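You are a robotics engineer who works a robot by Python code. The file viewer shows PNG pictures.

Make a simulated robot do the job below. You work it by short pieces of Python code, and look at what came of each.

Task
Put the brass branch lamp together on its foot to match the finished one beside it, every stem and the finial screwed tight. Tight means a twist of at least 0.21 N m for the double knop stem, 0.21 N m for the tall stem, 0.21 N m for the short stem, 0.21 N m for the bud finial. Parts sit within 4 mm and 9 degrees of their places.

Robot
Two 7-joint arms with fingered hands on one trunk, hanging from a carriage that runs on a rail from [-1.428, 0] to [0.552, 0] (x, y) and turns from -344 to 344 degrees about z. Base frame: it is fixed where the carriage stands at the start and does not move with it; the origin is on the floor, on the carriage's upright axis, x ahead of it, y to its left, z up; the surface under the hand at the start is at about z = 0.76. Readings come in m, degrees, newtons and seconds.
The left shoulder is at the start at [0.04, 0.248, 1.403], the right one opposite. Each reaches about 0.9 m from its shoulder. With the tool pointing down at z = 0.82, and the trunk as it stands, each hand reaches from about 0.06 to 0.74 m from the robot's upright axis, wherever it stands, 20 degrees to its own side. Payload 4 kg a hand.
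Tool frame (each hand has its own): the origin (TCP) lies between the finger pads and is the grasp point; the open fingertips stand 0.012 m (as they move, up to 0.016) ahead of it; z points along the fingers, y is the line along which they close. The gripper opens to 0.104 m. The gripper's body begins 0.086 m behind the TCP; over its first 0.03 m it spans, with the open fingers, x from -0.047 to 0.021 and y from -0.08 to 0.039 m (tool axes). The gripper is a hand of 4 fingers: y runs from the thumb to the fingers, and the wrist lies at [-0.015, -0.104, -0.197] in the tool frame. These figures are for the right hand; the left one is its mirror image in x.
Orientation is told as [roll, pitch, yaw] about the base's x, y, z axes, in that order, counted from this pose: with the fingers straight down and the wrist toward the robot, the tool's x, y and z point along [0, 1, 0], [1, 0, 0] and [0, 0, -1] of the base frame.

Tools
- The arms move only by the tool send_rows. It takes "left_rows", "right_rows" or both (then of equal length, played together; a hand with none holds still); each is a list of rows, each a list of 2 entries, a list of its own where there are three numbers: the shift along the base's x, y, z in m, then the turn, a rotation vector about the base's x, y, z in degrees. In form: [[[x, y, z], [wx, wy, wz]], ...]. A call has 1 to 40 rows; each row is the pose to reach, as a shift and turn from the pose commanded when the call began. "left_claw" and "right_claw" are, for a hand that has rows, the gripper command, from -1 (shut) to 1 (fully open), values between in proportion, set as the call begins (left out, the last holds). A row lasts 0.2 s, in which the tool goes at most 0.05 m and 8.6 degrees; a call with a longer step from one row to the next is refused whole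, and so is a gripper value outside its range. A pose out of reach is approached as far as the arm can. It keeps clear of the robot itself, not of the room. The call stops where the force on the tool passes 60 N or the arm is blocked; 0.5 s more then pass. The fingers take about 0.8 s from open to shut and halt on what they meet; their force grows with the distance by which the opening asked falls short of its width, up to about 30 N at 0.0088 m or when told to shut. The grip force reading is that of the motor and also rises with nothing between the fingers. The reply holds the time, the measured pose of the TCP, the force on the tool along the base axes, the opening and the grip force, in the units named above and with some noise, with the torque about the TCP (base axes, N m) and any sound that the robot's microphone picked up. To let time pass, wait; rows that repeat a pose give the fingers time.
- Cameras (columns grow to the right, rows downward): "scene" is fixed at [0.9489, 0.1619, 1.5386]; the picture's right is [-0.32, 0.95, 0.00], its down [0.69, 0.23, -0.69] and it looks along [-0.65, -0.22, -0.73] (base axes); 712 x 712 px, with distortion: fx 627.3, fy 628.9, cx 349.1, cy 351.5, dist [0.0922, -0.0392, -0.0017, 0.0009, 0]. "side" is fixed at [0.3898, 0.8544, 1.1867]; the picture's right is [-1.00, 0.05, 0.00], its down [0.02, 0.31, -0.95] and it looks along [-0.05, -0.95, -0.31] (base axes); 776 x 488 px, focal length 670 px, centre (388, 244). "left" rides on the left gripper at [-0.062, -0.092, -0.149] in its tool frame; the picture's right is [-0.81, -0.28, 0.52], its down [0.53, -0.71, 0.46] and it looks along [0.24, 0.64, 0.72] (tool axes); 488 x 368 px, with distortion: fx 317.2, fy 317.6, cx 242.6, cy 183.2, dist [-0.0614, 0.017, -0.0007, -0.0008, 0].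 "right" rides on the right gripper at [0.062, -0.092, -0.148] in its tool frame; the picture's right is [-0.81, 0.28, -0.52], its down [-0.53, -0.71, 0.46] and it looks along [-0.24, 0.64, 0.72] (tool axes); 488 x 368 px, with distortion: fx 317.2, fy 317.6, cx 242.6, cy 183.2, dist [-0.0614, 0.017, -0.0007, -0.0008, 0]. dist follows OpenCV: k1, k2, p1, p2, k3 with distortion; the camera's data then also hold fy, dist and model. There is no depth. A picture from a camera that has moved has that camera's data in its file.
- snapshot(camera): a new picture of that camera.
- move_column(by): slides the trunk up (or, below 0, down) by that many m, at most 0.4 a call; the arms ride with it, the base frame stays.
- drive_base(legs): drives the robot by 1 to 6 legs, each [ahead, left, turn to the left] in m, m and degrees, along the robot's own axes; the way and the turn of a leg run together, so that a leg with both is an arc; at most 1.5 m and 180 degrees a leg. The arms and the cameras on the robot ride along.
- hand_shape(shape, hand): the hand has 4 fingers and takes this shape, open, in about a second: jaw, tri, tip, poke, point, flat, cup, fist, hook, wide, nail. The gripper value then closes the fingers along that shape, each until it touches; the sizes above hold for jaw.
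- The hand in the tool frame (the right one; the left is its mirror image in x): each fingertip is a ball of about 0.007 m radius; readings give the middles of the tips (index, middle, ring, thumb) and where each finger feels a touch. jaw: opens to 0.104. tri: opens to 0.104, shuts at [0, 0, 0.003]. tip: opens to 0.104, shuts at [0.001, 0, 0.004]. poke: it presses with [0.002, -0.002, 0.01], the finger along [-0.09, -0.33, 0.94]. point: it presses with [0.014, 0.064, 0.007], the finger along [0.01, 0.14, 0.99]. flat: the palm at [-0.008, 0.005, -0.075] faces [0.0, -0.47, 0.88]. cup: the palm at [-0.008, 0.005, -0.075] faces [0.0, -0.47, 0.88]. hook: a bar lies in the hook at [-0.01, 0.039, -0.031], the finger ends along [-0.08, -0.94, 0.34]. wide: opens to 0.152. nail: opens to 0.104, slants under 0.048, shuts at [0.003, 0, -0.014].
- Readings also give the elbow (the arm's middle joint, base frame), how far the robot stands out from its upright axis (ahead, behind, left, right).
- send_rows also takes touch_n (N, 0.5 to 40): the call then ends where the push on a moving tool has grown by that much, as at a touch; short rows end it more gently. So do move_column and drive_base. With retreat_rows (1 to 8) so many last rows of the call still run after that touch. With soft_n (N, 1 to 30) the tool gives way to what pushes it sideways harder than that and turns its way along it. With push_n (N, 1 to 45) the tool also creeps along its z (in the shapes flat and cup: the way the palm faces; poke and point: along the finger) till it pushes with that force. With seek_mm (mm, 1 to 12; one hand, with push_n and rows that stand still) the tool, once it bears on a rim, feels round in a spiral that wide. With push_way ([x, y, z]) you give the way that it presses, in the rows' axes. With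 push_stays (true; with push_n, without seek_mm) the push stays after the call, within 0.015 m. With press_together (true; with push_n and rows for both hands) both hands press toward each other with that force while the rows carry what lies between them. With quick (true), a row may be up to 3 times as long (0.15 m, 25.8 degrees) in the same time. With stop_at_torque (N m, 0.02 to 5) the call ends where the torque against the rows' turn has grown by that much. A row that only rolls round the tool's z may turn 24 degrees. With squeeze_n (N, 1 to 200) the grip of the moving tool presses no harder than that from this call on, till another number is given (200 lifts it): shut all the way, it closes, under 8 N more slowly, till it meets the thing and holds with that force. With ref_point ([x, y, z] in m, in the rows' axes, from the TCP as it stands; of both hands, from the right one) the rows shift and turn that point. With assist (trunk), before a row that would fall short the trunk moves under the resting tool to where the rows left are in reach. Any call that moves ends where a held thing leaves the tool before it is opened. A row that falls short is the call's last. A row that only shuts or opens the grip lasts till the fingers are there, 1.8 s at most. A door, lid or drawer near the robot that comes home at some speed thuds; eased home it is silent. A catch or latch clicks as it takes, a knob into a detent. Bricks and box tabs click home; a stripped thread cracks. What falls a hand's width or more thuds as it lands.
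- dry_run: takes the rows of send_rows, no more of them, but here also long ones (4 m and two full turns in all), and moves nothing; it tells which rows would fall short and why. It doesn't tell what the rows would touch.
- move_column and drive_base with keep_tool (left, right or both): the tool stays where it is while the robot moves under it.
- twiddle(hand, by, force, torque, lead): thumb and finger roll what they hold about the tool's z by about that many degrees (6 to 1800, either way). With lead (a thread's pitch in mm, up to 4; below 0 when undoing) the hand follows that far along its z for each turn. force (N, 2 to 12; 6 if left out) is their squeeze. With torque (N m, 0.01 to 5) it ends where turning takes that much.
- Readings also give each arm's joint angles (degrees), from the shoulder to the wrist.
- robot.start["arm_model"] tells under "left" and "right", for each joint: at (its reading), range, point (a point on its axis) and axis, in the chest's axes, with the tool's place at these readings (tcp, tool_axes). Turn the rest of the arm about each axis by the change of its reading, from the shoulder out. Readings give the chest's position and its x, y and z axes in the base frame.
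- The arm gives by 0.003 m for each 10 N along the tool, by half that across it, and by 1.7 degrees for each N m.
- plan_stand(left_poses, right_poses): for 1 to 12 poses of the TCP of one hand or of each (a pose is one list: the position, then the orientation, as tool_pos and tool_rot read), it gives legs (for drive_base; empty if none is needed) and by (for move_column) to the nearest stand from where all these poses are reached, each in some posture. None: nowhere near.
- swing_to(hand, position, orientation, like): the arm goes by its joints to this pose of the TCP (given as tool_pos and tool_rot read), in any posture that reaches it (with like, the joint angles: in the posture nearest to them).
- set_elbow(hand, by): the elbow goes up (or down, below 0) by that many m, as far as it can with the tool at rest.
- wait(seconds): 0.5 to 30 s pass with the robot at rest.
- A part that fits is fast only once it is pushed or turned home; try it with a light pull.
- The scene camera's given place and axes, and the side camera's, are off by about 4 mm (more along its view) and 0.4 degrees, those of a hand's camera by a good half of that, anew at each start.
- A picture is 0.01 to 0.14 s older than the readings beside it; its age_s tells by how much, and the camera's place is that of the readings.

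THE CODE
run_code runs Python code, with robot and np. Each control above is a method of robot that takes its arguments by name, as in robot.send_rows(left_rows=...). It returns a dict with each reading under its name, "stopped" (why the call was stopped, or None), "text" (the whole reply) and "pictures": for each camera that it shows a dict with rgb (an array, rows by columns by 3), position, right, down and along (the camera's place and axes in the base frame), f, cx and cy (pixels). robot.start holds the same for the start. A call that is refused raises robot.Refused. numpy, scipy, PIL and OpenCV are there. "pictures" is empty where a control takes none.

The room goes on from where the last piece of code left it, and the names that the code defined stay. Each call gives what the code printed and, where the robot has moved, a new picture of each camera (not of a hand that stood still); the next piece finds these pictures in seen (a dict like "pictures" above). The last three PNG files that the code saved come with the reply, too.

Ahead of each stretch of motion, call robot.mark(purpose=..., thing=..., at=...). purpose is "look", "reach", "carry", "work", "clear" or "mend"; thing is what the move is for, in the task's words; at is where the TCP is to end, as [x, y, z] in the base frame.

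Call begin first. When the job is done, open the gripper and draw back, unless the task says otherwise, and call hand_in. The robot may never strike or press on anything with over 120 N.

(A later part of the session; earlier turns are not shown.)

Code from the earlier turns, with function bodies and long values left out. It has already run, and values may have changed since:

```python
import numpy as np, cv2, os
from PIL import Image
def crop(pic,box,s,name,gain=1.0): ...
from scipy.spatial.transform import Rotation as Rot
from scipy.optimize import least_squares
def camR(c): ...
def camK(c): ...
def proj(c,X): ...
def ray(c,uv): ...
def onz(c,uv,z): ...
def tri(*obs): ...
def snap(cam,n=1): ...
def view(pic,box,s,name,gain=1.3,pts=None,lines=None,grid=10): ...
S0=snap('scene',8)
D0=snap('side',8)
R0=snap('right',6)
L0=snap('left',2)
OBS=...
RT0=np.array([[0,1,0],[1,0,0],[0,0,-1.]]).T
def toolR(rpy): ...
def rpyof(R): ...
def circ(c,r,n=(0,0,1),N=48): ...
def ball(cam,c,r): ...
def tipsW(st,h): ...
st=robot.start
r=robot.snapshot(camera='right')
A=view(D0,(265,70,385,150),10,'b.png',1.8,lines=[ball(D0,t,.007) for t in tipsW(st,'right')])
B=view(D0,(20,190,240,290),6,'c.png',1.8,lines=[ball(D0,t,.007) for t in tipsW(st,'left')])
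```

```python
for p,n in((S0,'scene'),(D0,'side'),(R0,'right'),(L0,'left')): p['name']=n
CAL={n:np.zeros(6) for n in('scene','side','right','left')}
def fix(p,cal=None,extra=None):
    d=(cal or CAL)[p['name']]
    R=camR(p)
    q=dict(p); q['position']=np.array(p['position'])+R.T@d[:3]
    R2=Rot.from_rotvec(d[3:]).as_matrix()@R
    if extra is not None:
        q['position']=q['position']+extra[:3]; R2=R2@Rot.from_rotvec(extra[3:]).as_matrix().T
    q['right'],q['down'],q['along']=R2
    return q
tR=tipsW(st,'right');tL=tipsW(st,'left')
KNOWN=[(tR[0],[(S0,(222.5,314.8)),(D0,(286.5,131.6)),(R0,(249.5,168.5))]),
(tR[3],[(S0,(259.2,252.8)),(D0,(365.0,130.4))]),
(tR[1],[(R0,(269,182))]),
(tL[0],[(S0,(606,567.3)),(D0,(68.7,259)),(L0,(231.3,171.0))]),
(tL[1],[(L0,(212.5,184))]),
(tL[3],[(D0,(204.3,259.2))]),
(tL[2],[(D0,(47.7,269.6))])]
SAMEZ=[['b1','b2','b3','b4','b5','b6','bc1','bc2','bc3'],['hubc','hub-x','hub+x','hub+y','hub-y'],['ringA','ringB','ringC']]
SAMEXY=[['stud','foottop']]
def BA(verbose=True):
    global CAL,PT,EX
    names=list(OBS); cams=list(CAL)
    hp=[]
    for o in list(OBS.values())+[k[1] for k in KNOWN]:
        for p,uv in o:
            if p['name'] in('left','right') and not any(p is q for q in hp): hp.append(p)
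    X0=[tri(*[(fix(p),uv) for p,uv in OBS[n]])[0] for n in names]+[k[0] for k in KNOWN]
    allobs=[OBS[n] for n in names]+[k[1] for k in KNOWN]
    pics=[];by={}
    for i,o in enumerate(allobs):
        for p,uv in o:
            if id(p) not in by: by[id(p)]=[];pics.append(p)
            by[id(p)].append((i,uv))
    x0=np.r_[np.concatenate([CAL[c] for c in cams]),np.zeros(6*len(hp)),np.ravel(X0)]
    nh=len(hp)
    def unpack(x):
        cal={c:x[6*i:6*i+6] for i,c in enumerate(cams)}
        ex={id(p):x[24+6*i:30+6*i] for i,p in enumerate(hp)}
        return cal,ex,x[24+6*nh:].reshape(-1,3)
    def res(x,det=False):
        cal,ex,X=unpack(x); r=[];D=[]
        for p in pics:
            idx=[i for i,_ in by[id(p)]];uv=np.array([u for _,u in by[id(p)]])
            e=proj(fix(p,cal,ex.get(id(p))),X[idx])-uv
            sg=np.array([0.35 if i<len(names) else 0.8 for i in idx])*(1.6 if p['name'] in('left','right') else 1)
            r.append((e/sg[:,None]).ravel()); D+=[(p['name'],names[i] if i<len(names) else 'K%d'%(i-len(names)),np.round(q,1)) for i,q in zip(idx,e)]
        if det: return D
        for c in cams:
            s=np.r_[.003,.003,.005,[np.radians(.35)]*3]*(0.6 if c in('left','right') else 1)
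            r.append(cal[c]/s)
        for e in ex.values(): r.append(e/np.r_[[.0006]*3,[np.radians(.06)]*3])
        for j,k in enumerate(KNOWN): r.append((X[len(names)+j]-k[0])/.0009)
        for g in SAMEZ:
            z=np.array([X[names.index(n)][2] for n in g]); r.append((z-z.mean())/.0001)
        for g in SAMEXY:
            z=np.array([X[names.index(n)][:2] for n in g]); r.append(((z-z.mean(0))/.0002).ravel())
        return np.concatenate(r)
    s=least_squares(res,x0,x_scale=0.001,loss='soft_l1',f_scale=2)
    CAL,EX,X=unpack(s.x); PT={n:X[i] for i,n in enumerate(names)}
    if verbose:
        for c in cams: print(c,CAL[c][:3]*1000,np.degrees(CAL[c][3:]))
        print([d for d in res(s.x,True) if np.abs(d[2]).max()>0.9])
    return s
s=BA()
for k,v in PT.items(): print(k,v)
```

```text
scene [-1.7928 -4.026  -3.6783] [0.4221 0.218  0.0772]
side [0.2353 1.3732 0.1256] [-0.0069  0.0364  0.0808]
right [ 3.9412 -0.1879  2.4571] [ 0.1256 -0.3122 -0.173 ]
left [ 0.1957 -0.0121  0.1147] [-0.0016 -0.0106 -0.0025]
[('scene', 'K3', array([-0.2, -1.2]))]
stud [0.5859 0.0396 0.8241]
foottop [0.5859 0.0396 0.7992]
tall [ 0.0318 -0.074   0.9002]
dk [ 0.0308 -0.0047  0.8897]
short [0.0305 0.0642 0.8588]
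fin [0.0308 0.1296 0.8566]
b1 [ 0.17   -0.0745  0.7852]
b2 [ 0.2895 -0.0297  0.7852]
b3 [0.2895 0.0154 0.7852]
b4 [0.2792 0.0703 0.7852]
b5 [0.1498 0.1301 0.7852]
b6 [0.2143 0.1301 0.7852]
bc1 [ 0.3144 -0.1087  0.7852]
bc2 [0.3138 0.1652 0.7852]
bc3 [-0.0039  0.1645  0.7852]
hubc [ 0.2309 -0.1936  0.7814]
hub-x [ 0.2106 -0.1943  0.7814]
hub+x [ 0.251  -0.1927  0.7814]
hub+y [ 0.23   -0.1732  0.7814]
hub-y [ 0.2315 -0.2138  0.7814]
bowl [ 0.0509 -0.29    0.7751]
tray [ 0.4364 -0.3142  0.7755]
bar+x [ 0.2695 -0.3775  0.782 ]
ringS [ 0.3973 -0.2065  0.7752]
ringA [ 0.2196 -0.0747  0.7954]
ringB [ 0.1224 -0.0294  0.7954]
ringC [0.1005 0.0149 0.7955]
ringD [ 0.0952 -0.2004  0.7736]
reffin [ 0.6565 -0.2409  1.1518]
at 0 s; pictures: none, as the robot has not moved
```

```python
def rect(p,o,eu,ev,ur,vr,s=8,name=None,gain=1.4,grid=5,lines=None,raw=False,pts=None):
    """resample picture onto plane o+u*eu+v*ev (mm ranges), v up"""
    c=p if raw else fix(p,extra=EX.get(id(p)))
    us=np.arange(ur[0]*s,ur[1]*s)/s; vs=np.arange(vr[1]*s,vr[0]*s,-1)/s
    U,V=np.meshgrid(us,vs)
    X=np.array(o)+U[...,None]*np.array(eu)/1000+V[...,None]*np.array(ev)/1000
    uv=proj(c,X.reshape(-1,3)).reshape(U.shape+(2,)).astype(np.float32)
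    im=cv2.remap(np.asarray(p['rgb'],np.float32),uv[...,0],uv[...,1],cv2.INTER_CUBIC)
    im=(255*np.clip(im/255,0,1)**(1/gain)).astype(np.uint8).copy()
    T=lambda u,v:(int(round((u-ur[0])*s)),int(round((vr[1]-v)*s)))
    if grid:
        for u in range(int(np.ceil(ur[0]/grid))*grid,ur[1],grid):
            for v in range(int(np.ceil(vr[0]/grid))*grid,vr[1],grid):
                X_,Y_=T(u,v); im[max(Y_-1,0):Y_+1,max(X_-1,0):X_+1]=(0,255,255)
            if u%(2*grid)==0: cv2.putText(im,str(u),(T(u,0)[0]-8,12),0,0.4,(255,255,255),1,cv2.LINE_AA)
        for v in range(int(np.ceil(vr[0]/grid))*grid,vr[1],grid):
            if v%(2*grid)==0: cv2.putText(im,str(v),(2,T(0,v)[1]+4),0,0.4,(255,255,255),1,cv2.LINE_AA)
        cv2.drawMarker(im,T(0,0),(255,0,0),cv2.MARKER_CROSS,11,1)
    if lines is not None:
        n=np.cross(eu,ev)
        for L in lines:
            v=np.array(L)-c['position']; t=((np.array(o)-c['position'])@n)/(v@n); Y=c['position']+v*t[:,None]-o
            q=np.c_[(Y@eu*1000-ur[0])*s,(vr[1]-Y@ev*1000)*s]
            cv2.polylines(im,[np.round(q*16).astype(np.int32)],False,(255,0,255),1,cv2.LINE_AA,4)
    if name: Image.fromarray(im).save(name)
    return im
EZ=np.array([0,0,1.]);EXX=np.array([1.,0,0]);EY=np.array([0,1.,0])
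def face(p,o):
    v=np.array(o)-p['position'];v[2]=0;v/=np.linalg.norm(v); return np.cross(v,EZ)
def hs(ims,name=None):
    H=max(i.shape[0] for i in ims); im=np.hstack([np.pad(i,((0,H-i.shape[0]),(0,4),(0,0))) for i in ims])
    if name: Image.fromarray(im).save(name)
    return im
def vs_(ims,name=None):
    W=max(i.shape[1] for i in ims); im=np.vstack([np.pad(i,((0,4),(0,W-i.shape[1]),(0,0))) for i in ims])
    if name: Image.fromarray(im).save(name)
    return im
S,D=fix(S0),fix(D0)
print('board bottom',tri((S,(484.2,410.3)),(D,(423.3,402.3))))
ZB=0.7852
ims=[]
for n in('tall','dk','short','fin'):
    o=np.r_[PT[n][:2],ZB]; ims.append(rect(D0,o,face(D0,o),EZ,(-22,22),(-8,120),8))
hs(ims,'a.png')
ims=[]
for n in('ringA','ringB','ringC'):
    o=np.r_[PT[n][:2],ZB]; ims.append(rect(D0,o,-EXX,EZ,(-85,20),(-8,35),9))
vs_(ims,'b.png')
o=np.r_[PT['stud'][:2],0.765]
A=rect(D0,o,face(D0,o),EZ,(-80,80),(-30,70),7)
o=np.r_[PT['tray'][:2],0.765]
B=rect(D0,o,face(D0,o),EZ,(-80,80),(-20,40),7)
vs_([A,B],'c.png');
```

```text
board bottom (array([0.3134, 0.1652, 0.7628]), [array([0. , 0.4]), array([ 0.4, -0.4])])
at 0 s; pictures: a.png, b.png, c.png
```

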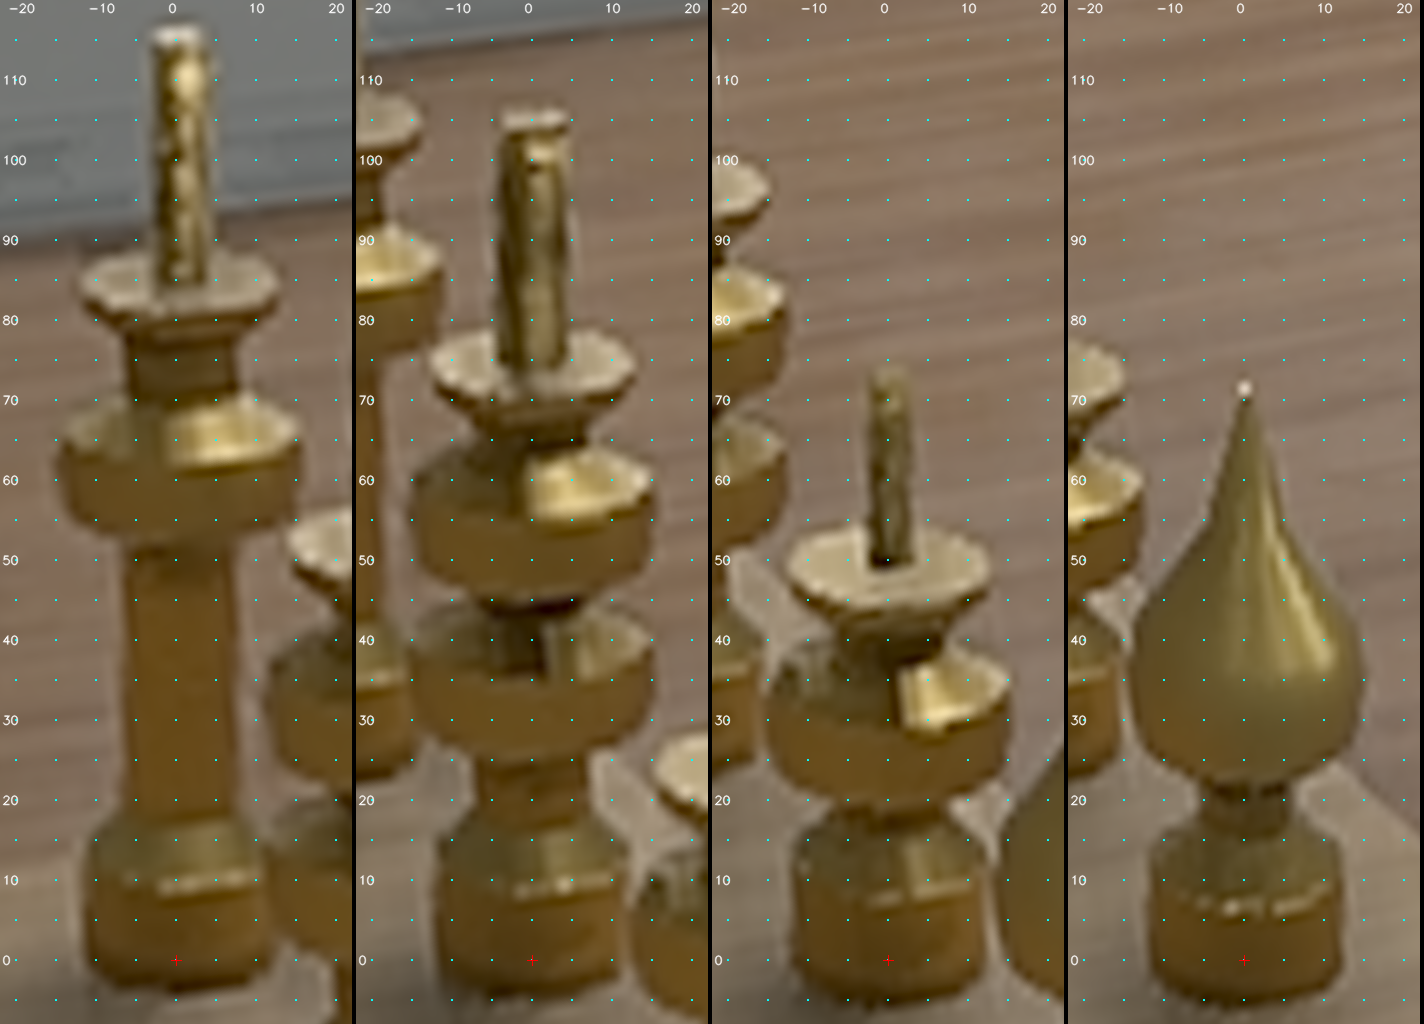

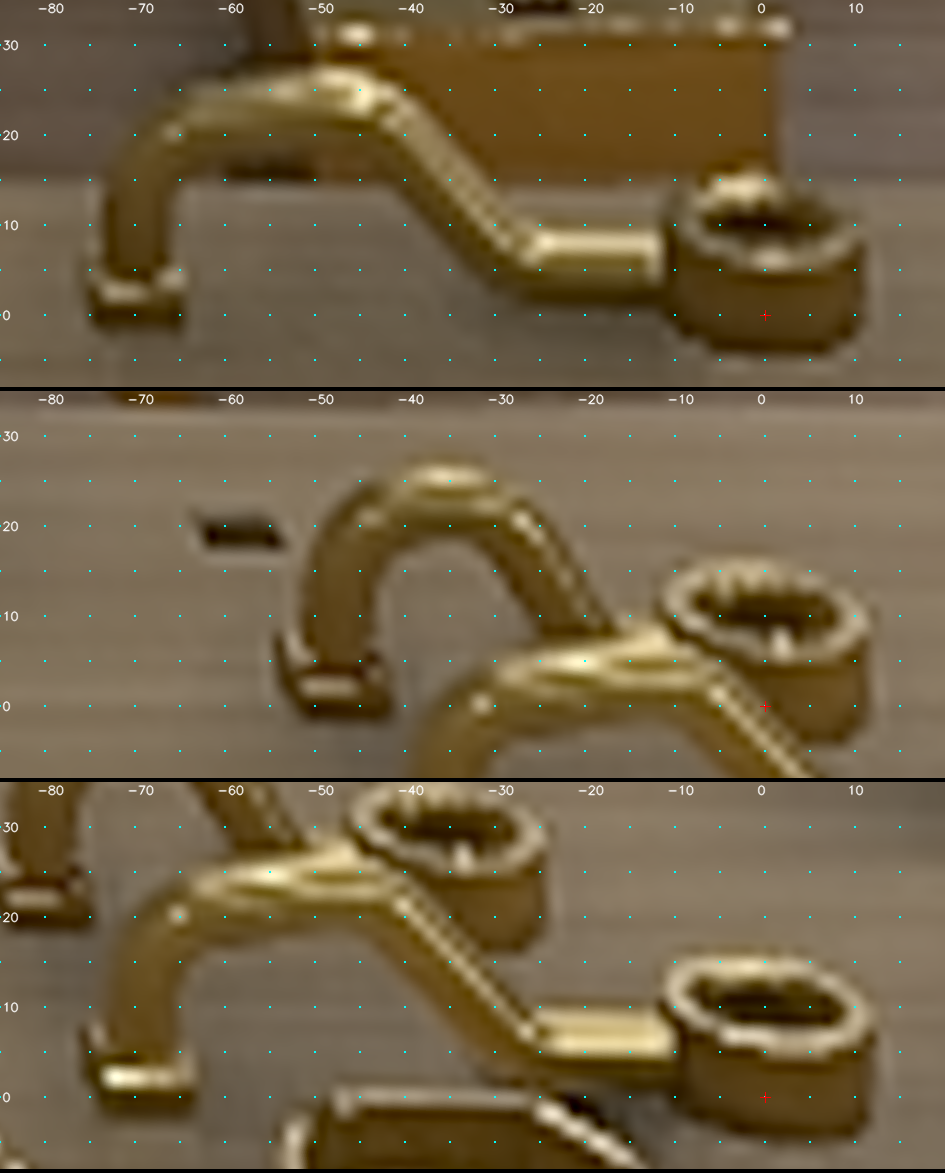

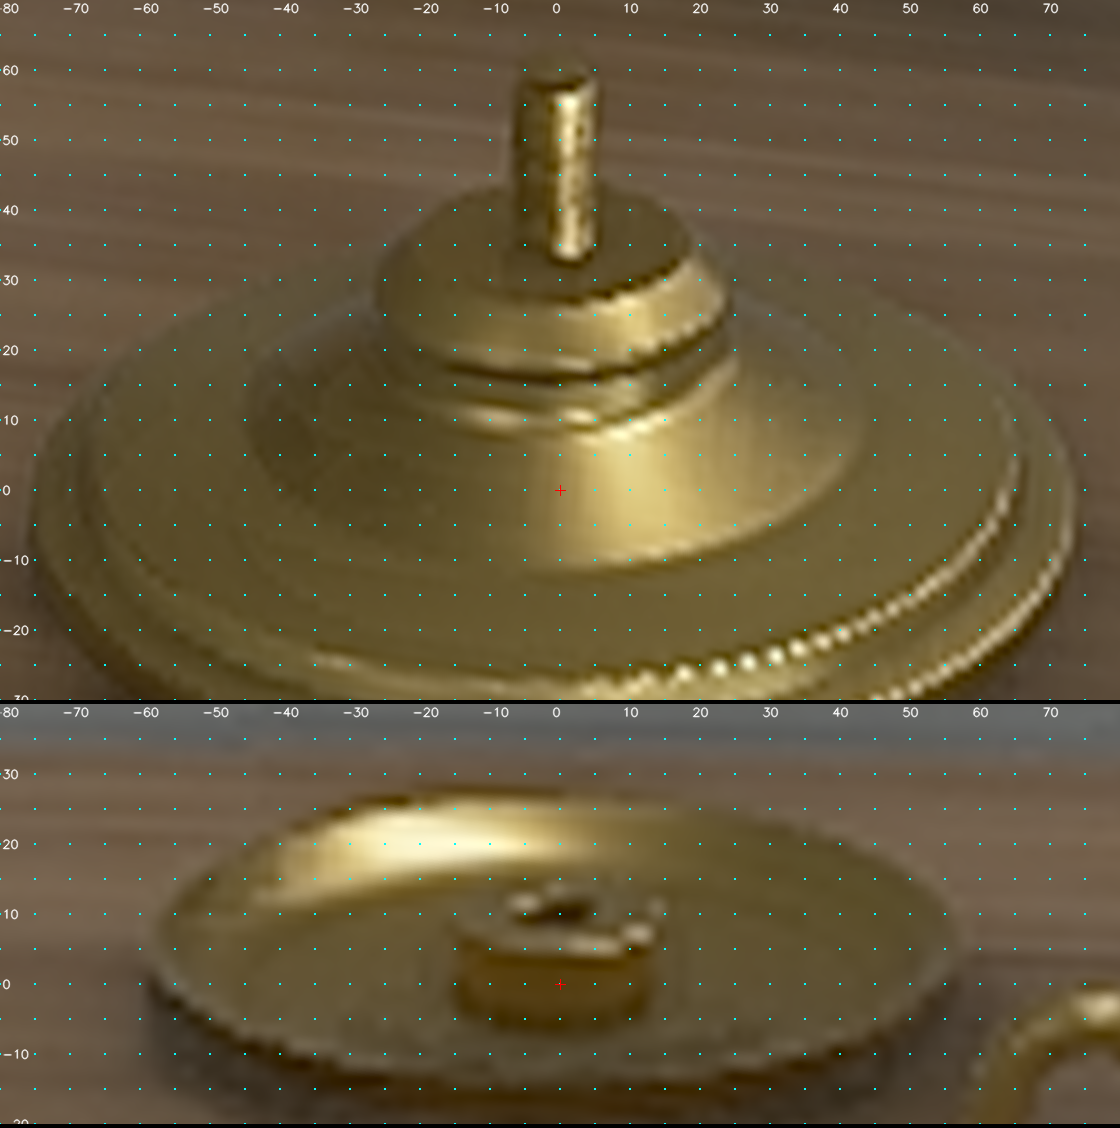

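```python
ZT=0.763
# flat arm from above (scene) on z=ZT+0.005
c=onz(S,(405,450),ZT+.006); print('flat',c, tri((S,(382.3,443.8)),(D,(326.5,347))), tri((S,(427.3,465.5)),(D,(311.8,374))), tri((S,(429.7,454.8)),(D,(328.2,371))))
c=np.array([0.47,0.07,ZT+.006])
A=rect(S0,c,EY,-EXX,(-55,55),(-35,35),8)
B=rect(D0,c,EY,-EXX,(-55,55),(-35,35),8)
vs_([A,B],'a.png')
cups={'c1':((303,375.5),(378,291.5)),'c2':((301.8,423),(321.2,300.5)),'c3':((449.7,310.5),(542.3,333.2)),'c4':((441,335.8),(492.8,334.5)),'c5':((470.5,372.8),(450.5,357.5))}
ims=[];ims2=[]
for k,(a,b) in cups.items():
    X,e=tri((S,a),(D,b)); print(k,X,e)
    z0=ZT if k in('c1','c2') else ZB
    o=np.r_[X[:2],z0]; ims.append(rect(D0,o,face(D0,o),EZ,(-24,24),(-10,40),6))
    ims2.append(rect(S0,X,EY,-EXX,(-24,24),(-25,30),6))
vs_([hs(ims),hs(ims2)],'b.png')
ref=PT['reffin'][:2]
A=rect(S0,np.r_[ref,ZT+.036+.012+.074+.018],EY,-EXX,(-70,70),(-70,70),5,gain=1.8)
B=rect(S0,np.r_[ref,ZT+.036+.012+.074+.018+.084+.018],EY,-EXX,(-70,70),(-70,70),5,gain=1.8)
hs([A,B],'c.png');
```

```text
flat [0.4275 0.0686 0.769 ] (array([0.4313, 0.035 , 0.7723]), [array([0.1, 0.8]), array([ 0.7, -0.6])]) (array([0.4465, 0.1067, 0.772 ]), [array([0.1, 1.2]), array([ 1. , -0.9])]) (array([0.4273, 0.1052, 0.7737]), [array([0. , 0.1]), array([ 0.1, -0.1])])
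c1 [ 0.357  -0.1192  0.7883] [array([-0. ,  0.3]), array([ 0.2, -0.2])]
c2 [ 0.4441 -0.0866  0.7885] [array([0. , 0.3]), array([ 0.2, -0.2])]
c3 [0.1496 0.0699 0.8019] [array([ 0. , -0.4]), array([-0.3,  0.4])]
c4 [0.2143 0.0698 0.802 ] [array([-0.,  0.]), array([ 0., -0.])]
c5 [0.2784 0.1313 0.8023] [array([-0. , -0.2]), array([-0.2,  0.2])]
at 0 s; pictures: a.png, b.png, c.png
```

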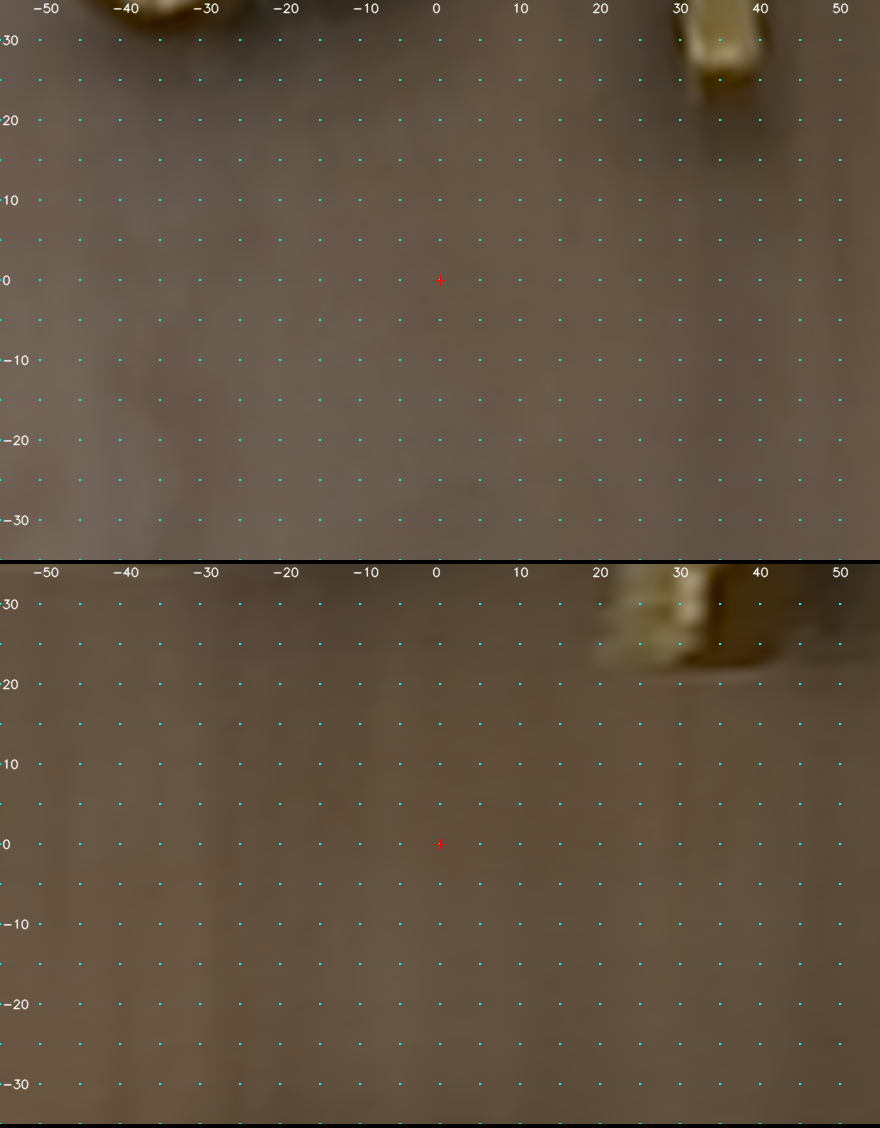

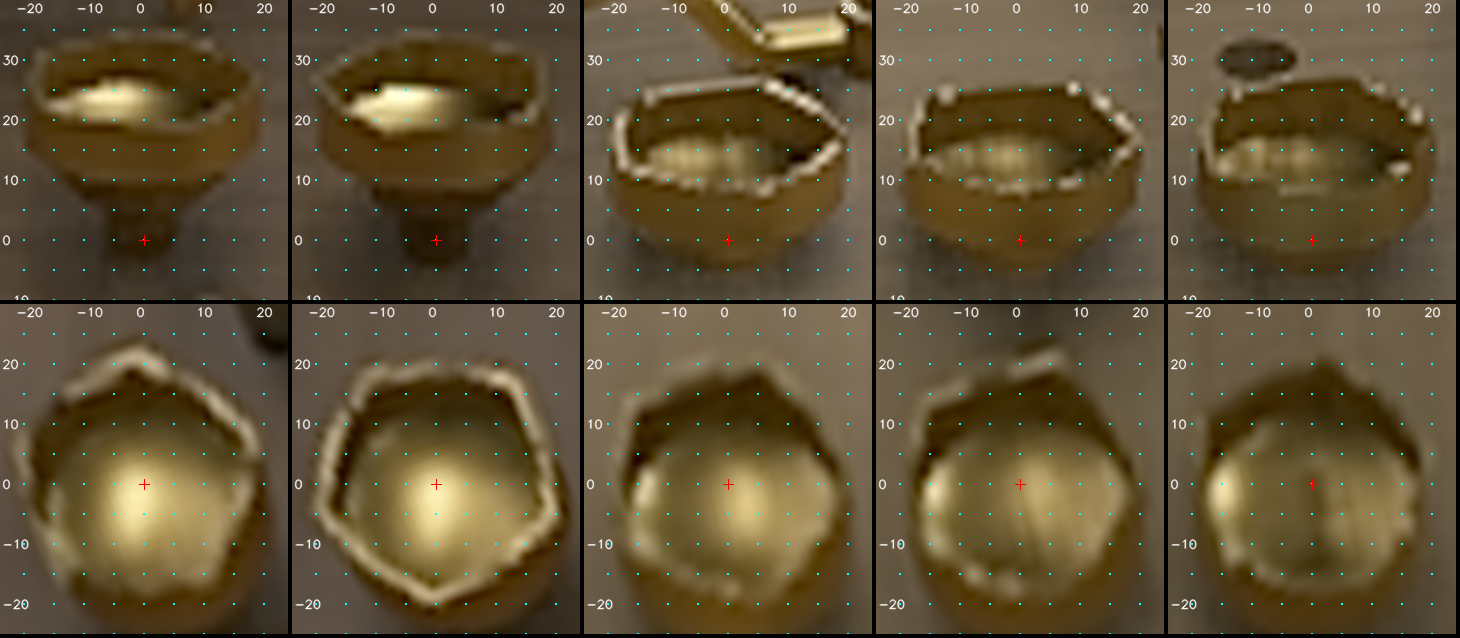

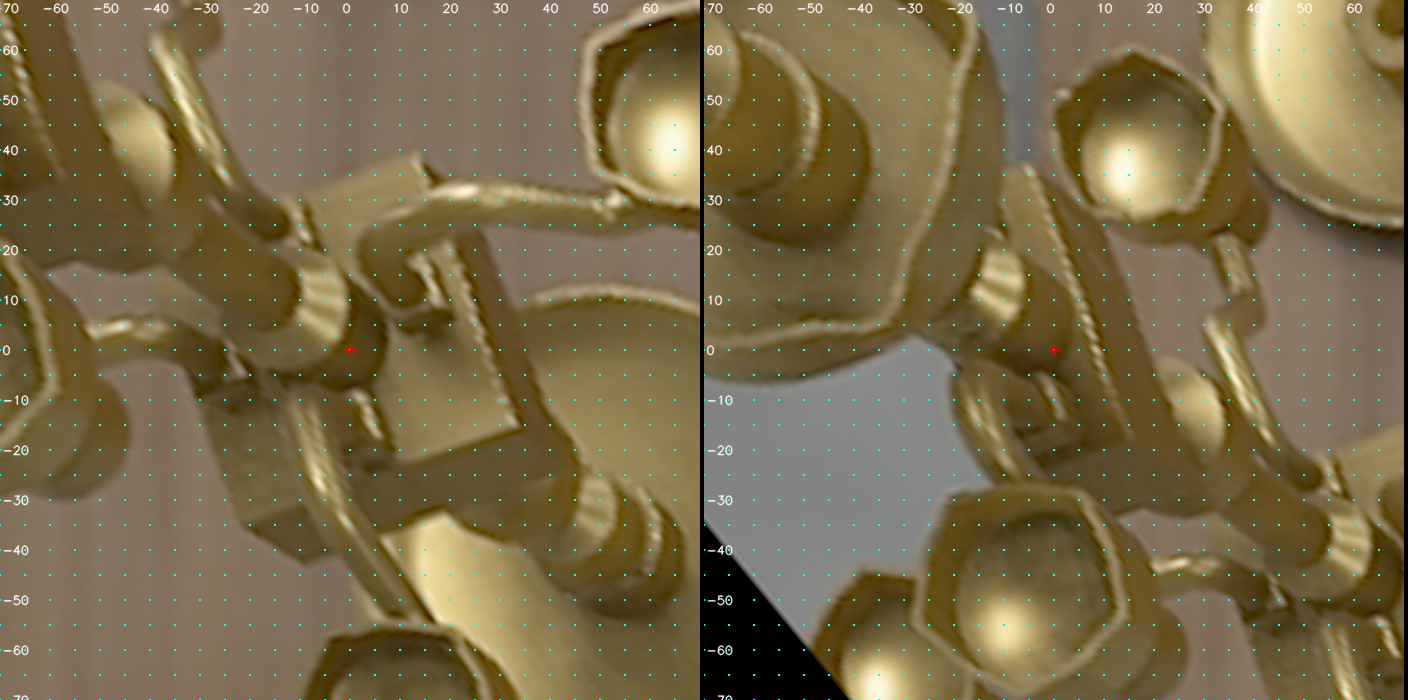

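```python
view(S0,(90,0,400,260),4,'a.png',1.3,grid=20)
view(D0,(430,0,776,260),4,'b.png',1.3,grid=20)
print('table back',onz(D,(300,247.5),ZT),onz(D,(680,242),ZT),onz(S,(120,364),ZT),onz(S,(183,287),ZT), 'corner',onz(D,(158,249.5),ZT),onz(S,(0,597),ZT), onz(D,(8,428),ZT))
c=np.array([0.43,0.07,ZT+.006])
A=rect(S0,c,EY,-EXX,(-55,55),(-30,35),8)
B=rect(D0,c,EY,-EXX,(-55,55),(-30,35),8)
vs_([A,B],'c.png')
for h,poses in [('left',[[0.031,-0.005,0.842,0,0,0],[0.586,0.04,0.87,0,0,0],[0.586,0.04,1.12,0,0,0]]),('right',[[0.031,-0.005,0.842,0,0,0],[0.586,0.04,0.87,0,0,0],[0.586,0.04,1.12,0,0,0]]),('right',[[0.436,-0.314,0.777,0,0,0],[0.586,0.04,0.82,0,0,0]]),('right',[[0.05,-0.29,0.777,0,0,0],[0.586,0.04,1.07,0,0,0]])]:
    r=robot.plan_stand(**{h+'_poses':poses}); print(h,r)
```

```text
table back [ 0.5025 -0.4187  0.763 ] [-0.2711 -0.4193  0.763 ] [ 0.4096 -0.4241  0.763 ] [ 0.2056 -0.4206  0.763 ] corner [ 0.7811 -0.4189  0.763 ] [ 0.7851 -0.3472  0.763 ] [0.7755 0.1974 0.763 ]
left {'stopped': None, 'text': 'legs: []\nby: -0.1', 'legs': [], 'by': -0.1, 'pictures': {}}
right {'stopped': None, 'text': 'legs: [[0.0753, 0.0, 0.0]]\nby: -0.1', 'legs': [[0.0753, 0.0, 0.0]], 'by': -0.1, 'pictures': {}}
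right {'stopped': None, 'text': 'legs: [[0.0753, 0.0, 0.0]]\nby: -0.1', 'legs': [[0.0753, 0.0, 0.0]], 'by': -0.1, 'pictures': {}}
right {'stopped': None, 'text': 'legs: []\nby: 0.0', 'legs': [], 'by': 0.0, 'pictures': {}}
at 0 s; pictures: scene, side, a.png, b.png, c.png
```

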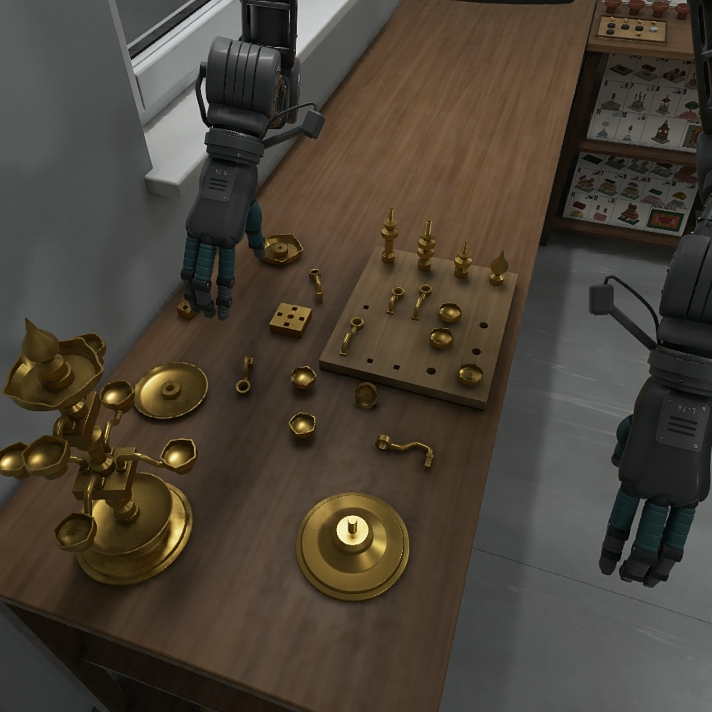

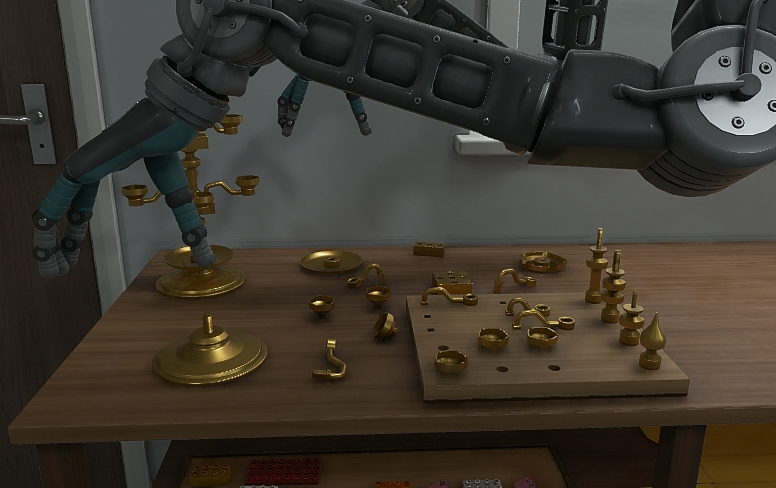

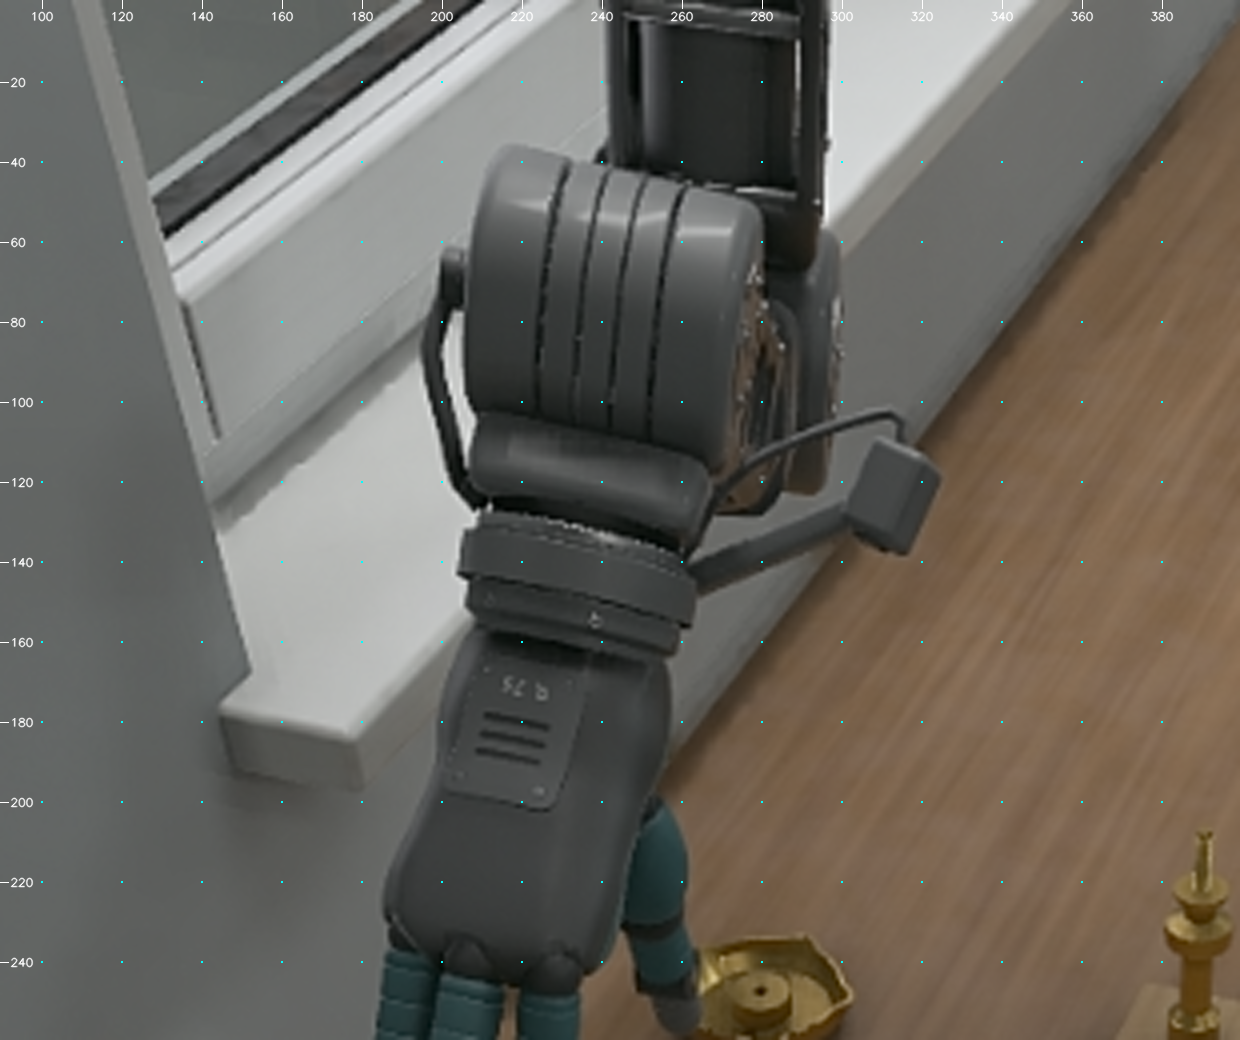

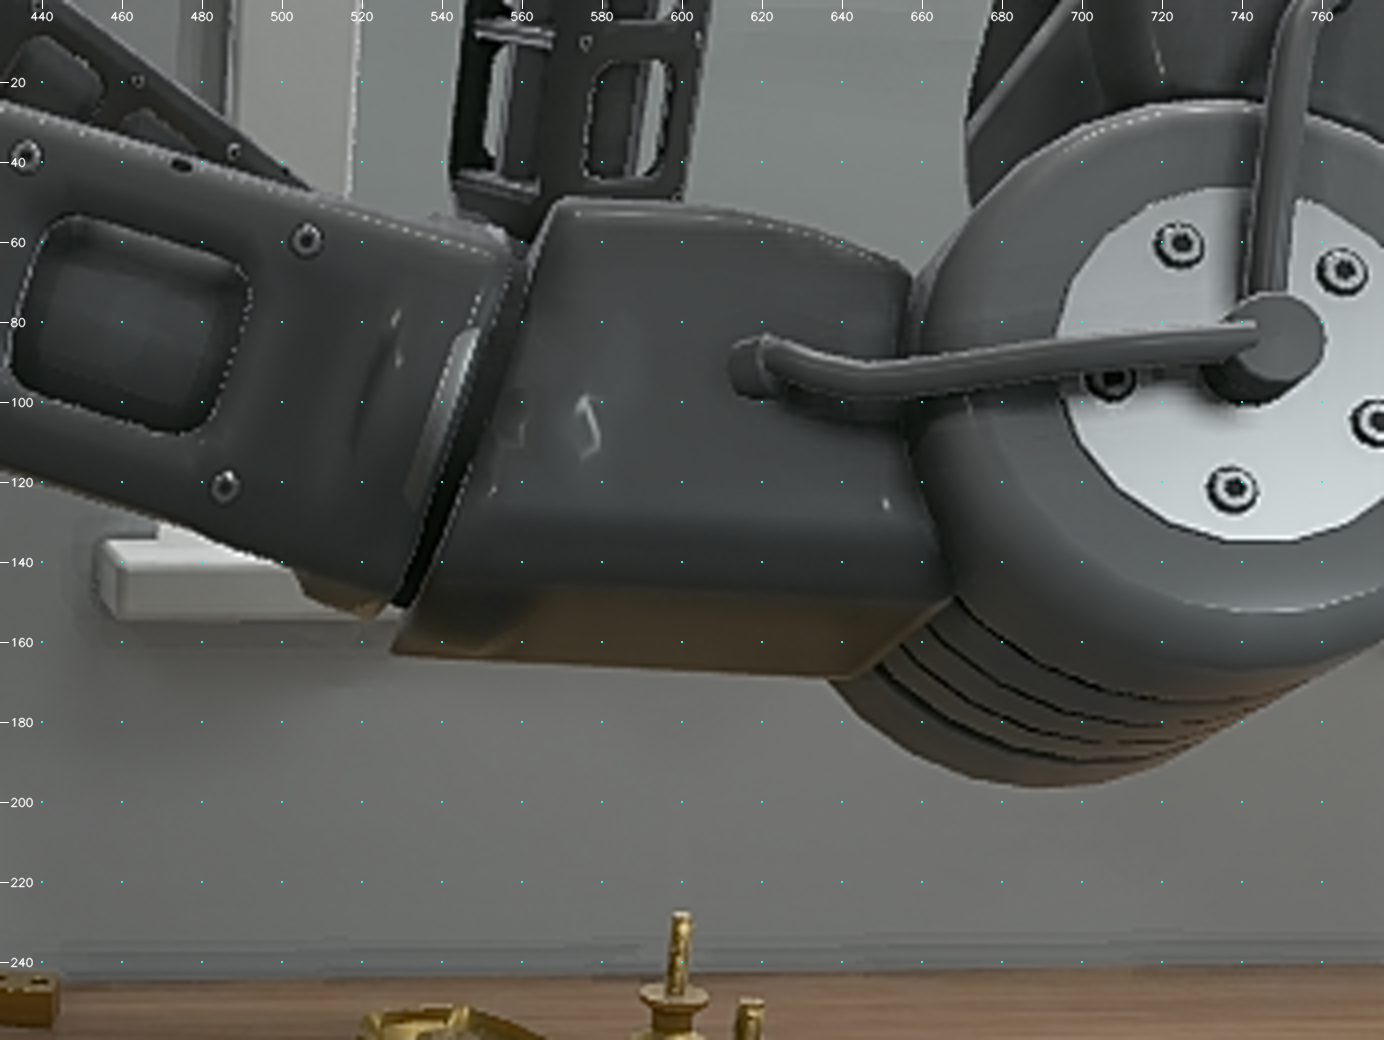

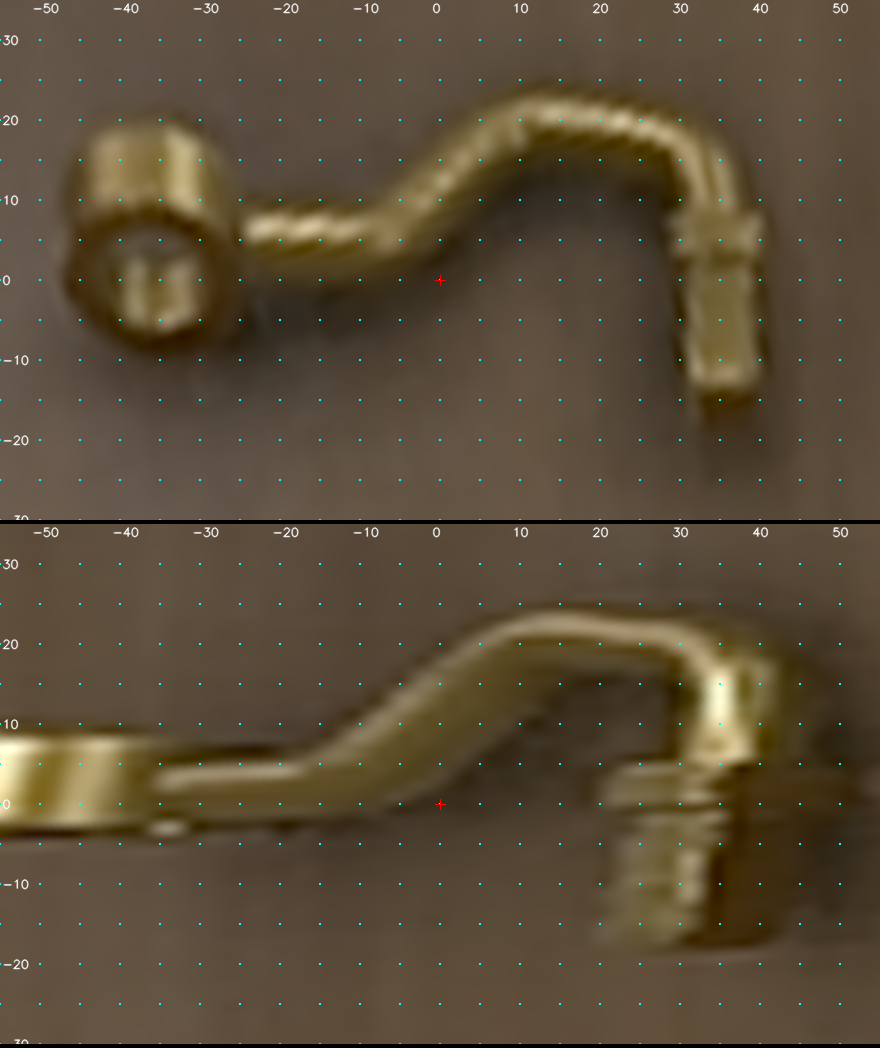

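```python
print(tri((S,(179,184)),(D,(458.5,139))), tri((S,(144.5,176)),(D,(455,135))))
AM=robot.start['arm_model']
def FK(h,q,chest=(0,0,1.4025),yaw=0):
    m=AM[h]; R=np.eye(3); t=np.zeros(3); pts=[]
    for i in range(7):
        p=np.array(m['point'][i]); a=np.array(m['axis'][i]); a=a/np.linalg.norm(a)
        pts.append(R@p+t)
        Ri=Rot.from_rotvec(a*np.radians(q[i]-m['at'][i])).as_matrix()
        t=R@(p-Ri@p)+t; R=R@Ri
    C=Rot.from_euler('z',yaw,degrees=True).as_matrix()
    return C@(R@np.array(m['tcp'])+t)+chest, C@R@np.array(m['tool_axes']).T, np.array(pts)@C.T+chest
def IK(h,pos,R,q0=None,chest=(0,0,1.4025),yaw=0,w=0.0005,margin=3):
    m=AM[h]; q0=np.array(m['at'] if q0 is None else q0,float)
    lo,hi=np.array(m['range']).T
    def f(q):
        p,Rq,_=FK(h,q,chest,yaw)
        return np.r_[(p-pos)*10,Rot.from_matrix(Rq@R.T).as_rotvec()*2,(q-q0)*w*0.1]
    s=least_squares(f,np.clip(q0,lo+margin+.1,hi-margin-.1),bounds=(lo+margin,hi-margin))
    p,Rq,pts=FK(h,s.x,chest,yaw)
    return s.x,np.linalg.norm(p-pos),np.degrees(np.linalg.norm(Rot.from_matrix(Rq@R.T).as_rotvec())),pts
for h,p,rpy in [('right',[0.436,-0.314,0.777],[0,0,0]),('right',[0.586,0.04,0.81],[0,0,0]),('right',[0.586,0.04,0.81],[0,0,25]),('left',[0.586,0.04,0.87],[0,0,-20]),('left',[0.031,-0.005,0.842],[0,0,-20]),('left',[0.031,-0.005,0.842],[0,0,-70]),('left',[0.586,0.04,1.12],[0,0,-20]),('right',[0.05,-0.29,0.777],[0,0,0]),('right',[0.25,-0.38,0.777],[0,0,0])]:
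    for ch in [(0,0,1.4025),(0,0,1.30),(-0.1,0,1.30)]:
        q,e,er,pts=IK(h,np.array(p),toolR(rpy),chest=ch); print(h,p,rpy,ch,np.round(q),round(e,4),round(er,1),'elbow',pts[3])
```

```text
(array([ 0.1978, -0.3823,  0.9832]), [array([-0. ,  0.1]), array([ 0. , -0.1])]) (array([ 0.1945, -0.4467,  0.9812]), [array([-0. ,  0.6]), array([ 0.3, -0.4])])
right [0.436, -0.314, 0.777] [0, 0, 0] (0, 0, 1.4025) [-13.  22.  -8.  89.  12. -37.  12.] 0.0 0.0 elbow [ 0.0035 -0.3634  1.0997]
right [0.436, -0.314, 0.777] [0, 0, 0] (0, 0, 1.3) [-17.  21.  -1. 109.  14. -54.   9.] 0.0 0.0 elbow [-0.0186 -0.3637  1.0008]
right [0.436, -0.314, 0.777] [0, 0, 0] (-0.1, 0, 1.3) [  2.  19.  -5.  92.  15. -55.   6.] 0.0 0.0 elbow [-0.0203 -0.3493  0.9926]
right [0.586, 0.04, 0.81] [0, 0, 0] (0, 0, 1.4025) [ 27. -16. -28.  42. -27. -44.  47.] 0.0 0.0 elbow [ 0.203  -0.147   1.1391]
right [0.586, 0.04, 0.81] [0, 0, 0] (0, 0, 1.3) [ 21. -14. -28.  68. -22. -62.  36.] 0.0 0.0 elbow [ 0.1792 -0.1565  1.0199]
right [0.586, 0.04, 0.81] [0, 0, 0] (-0.1, 0, 1.3) [ 49. -19. -24.  25. -18. -45.  40.] 0.0 0.0 elbow [ 0.1857 -0.1297  1.1217]
right [0.586, 0.04, 0.81] [0, 0, 25] (0, 0, 1.4025) [ 26. -12. -26.  46.  -1. -37.   4.] 0.0 0.0 elbow [ 0.2051 -0.1702  1.1325]
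right [0.586, 0.04, 0.81] [0, 0, 25] (0, 0, 1.3) [ 22.  -9. -27.  70.   0. -57.   4.] 0.0 0.0 elbow [ 0.1869 -0.1847  1.0161]
right [0.586, 0.04, 0.81] [0, 0, 25] (-0.1, 0, 1.3) [ 47. -16. -18.  28.   5. -41.  -3.] 0.0 0.0 elbow [ 0.1876 -0.1491  1.1126]
left [0.586, 0.04, 0.87] [0, 0, -20] (0, 0, 1.4025) [ 21.   3. -31.  71.   7. -52.  11.] 0.0 0.0 elbow [0.1813 0.2499 1.1088]
left [0.586, 0.04, 0.87] [0, 0, -20] (0, 0, 1.3) [ 23.   6. -32.  87.  10. -67.  13.] 0.0 0.0 elbow [0.1924 0.2663 1.0125]
left [0.586, 0.04, 0.87] [0, 0, -20] (-0.1, 0, 1.3) [ 40.  -1. -28.  58.  13. -58.   5.] 0.0 0.0 elbow [0.1677 0.2264 1.0679]
left [0.031, -0.005, 0.842] [0, 0, -20] (0, 0, 1.4025) [-35.  28. -70. 112. -61. -59.  71.] 0.0 0.0 elbow [-0.1238  0.374   1.1503]
left [0.031, -0.005, 0.842] [0, 0, -20] (0, 0, 1.3) [-37.  31. -76. 129. -61. -71.  61.] 0.0 0.0 elbow [-0.132   0.3899  1.0621]
left [0.031, -0.005, 0.842] [0, 0, -20] (-0.1, 0, 1.3) [-33.  25. -63. 132. -45. -68.  46.] 0.0 0.0 elbow [-0.2157  0.3624  1.0374]
left [0.031, -0.005, 0.842] [0, 0, -70] (0, 0, 1.4025) [-33.  35. -61. 120. -14. -38.  -0.] 0.0 0.0 elbow [-0.0986  0.4126  1.1576]
left [0.031, -0.005, 0.842] [0, 0, -70] (0, 0, 1.3) [-32.  40. -67. 138. -18. -53.   2.] 0.0 0.0 elbow [-0.0916  0.4351  1.0677]
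left [0.031, -0.005, 0.842] [0, 0, -70] (-0.1, 0, 1.3) [-18.  37. -60. 136.   3. -59.  -4.] 0.0 0.0 elbow [-0.131   0.4219  1.0335]
left [0.586, 0.04, 1.12] [0, 0, -20] (0, 0, 1.4025) [ 33.   6. -30.  99.  15. -88.  15.] 0.0 0.0 elbow [0.241  0.2685 1.1468]
left [0.586, 0.04, 1.12] [0, 0, -20] (0, 0, 1.3) [  44.    4.  -28.  100.   19. -100.   16.] 0.0 0.0 elbow [0.2862 0.2589 1.0868]
left [0.586, 0.04, 1.12] [0, 0, -20] (-0.1, 0, 1.3) [ 56.  -0. -26.  74.  19. -88.   9.] 0.0 0.0 elbow [0.2237 0.2334 1.1403]
right [0.05, -0.29, 0.777] [0, 0, 0] (0, 0, 1.4025) [-56.  53. -36. 109. -70. -41. 115.] 0.0 0.0 elbow [-0.1201 -0.496   1.2637]
right [0.05, -0.29, 0.777] [0, 0, 0] (0, 0, 1.3) [-60.  74. -43. 130. -63. -59. 117.] 0.0 0.0 elbow [-0.0455 -0.5536  1.2246]
right [0.05, -0.29, 0.777] [0, 0, 0] (-0.1, 0, 1.3) [-63.  66. -20. 132. -42. -46.  96.] 0.0 0.0 elbow [-0.1751 -0.5393  1.2089]
right [0.25, -0.38, 0.777] [0, 0, 0] (0, 0, 1.4025) [-45.  32.   0. 104.  13. -21.  20.] 0.0 0.0 elbow [-0.1335 -0.4224  1.1885]
right [0.25, -0.38, 0.777] [0, 0, 0] (0, 0, 1.3) [-55.  26.  15. 124.  26. -35.   5.] 0.0 0.0 elbow [-0.1801 -0.396   1.1103]
right [0.25, -0.38, 0.777] [0, 0, 0] (-0.1, 0, 1.3) [-34.  24.  11. 116.  26. -47.   1.] 0.0 0.0 elbow [-0.2009 -0.3874  1.0411]
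at 0 s; pictures: none, as the robot has not moved
```

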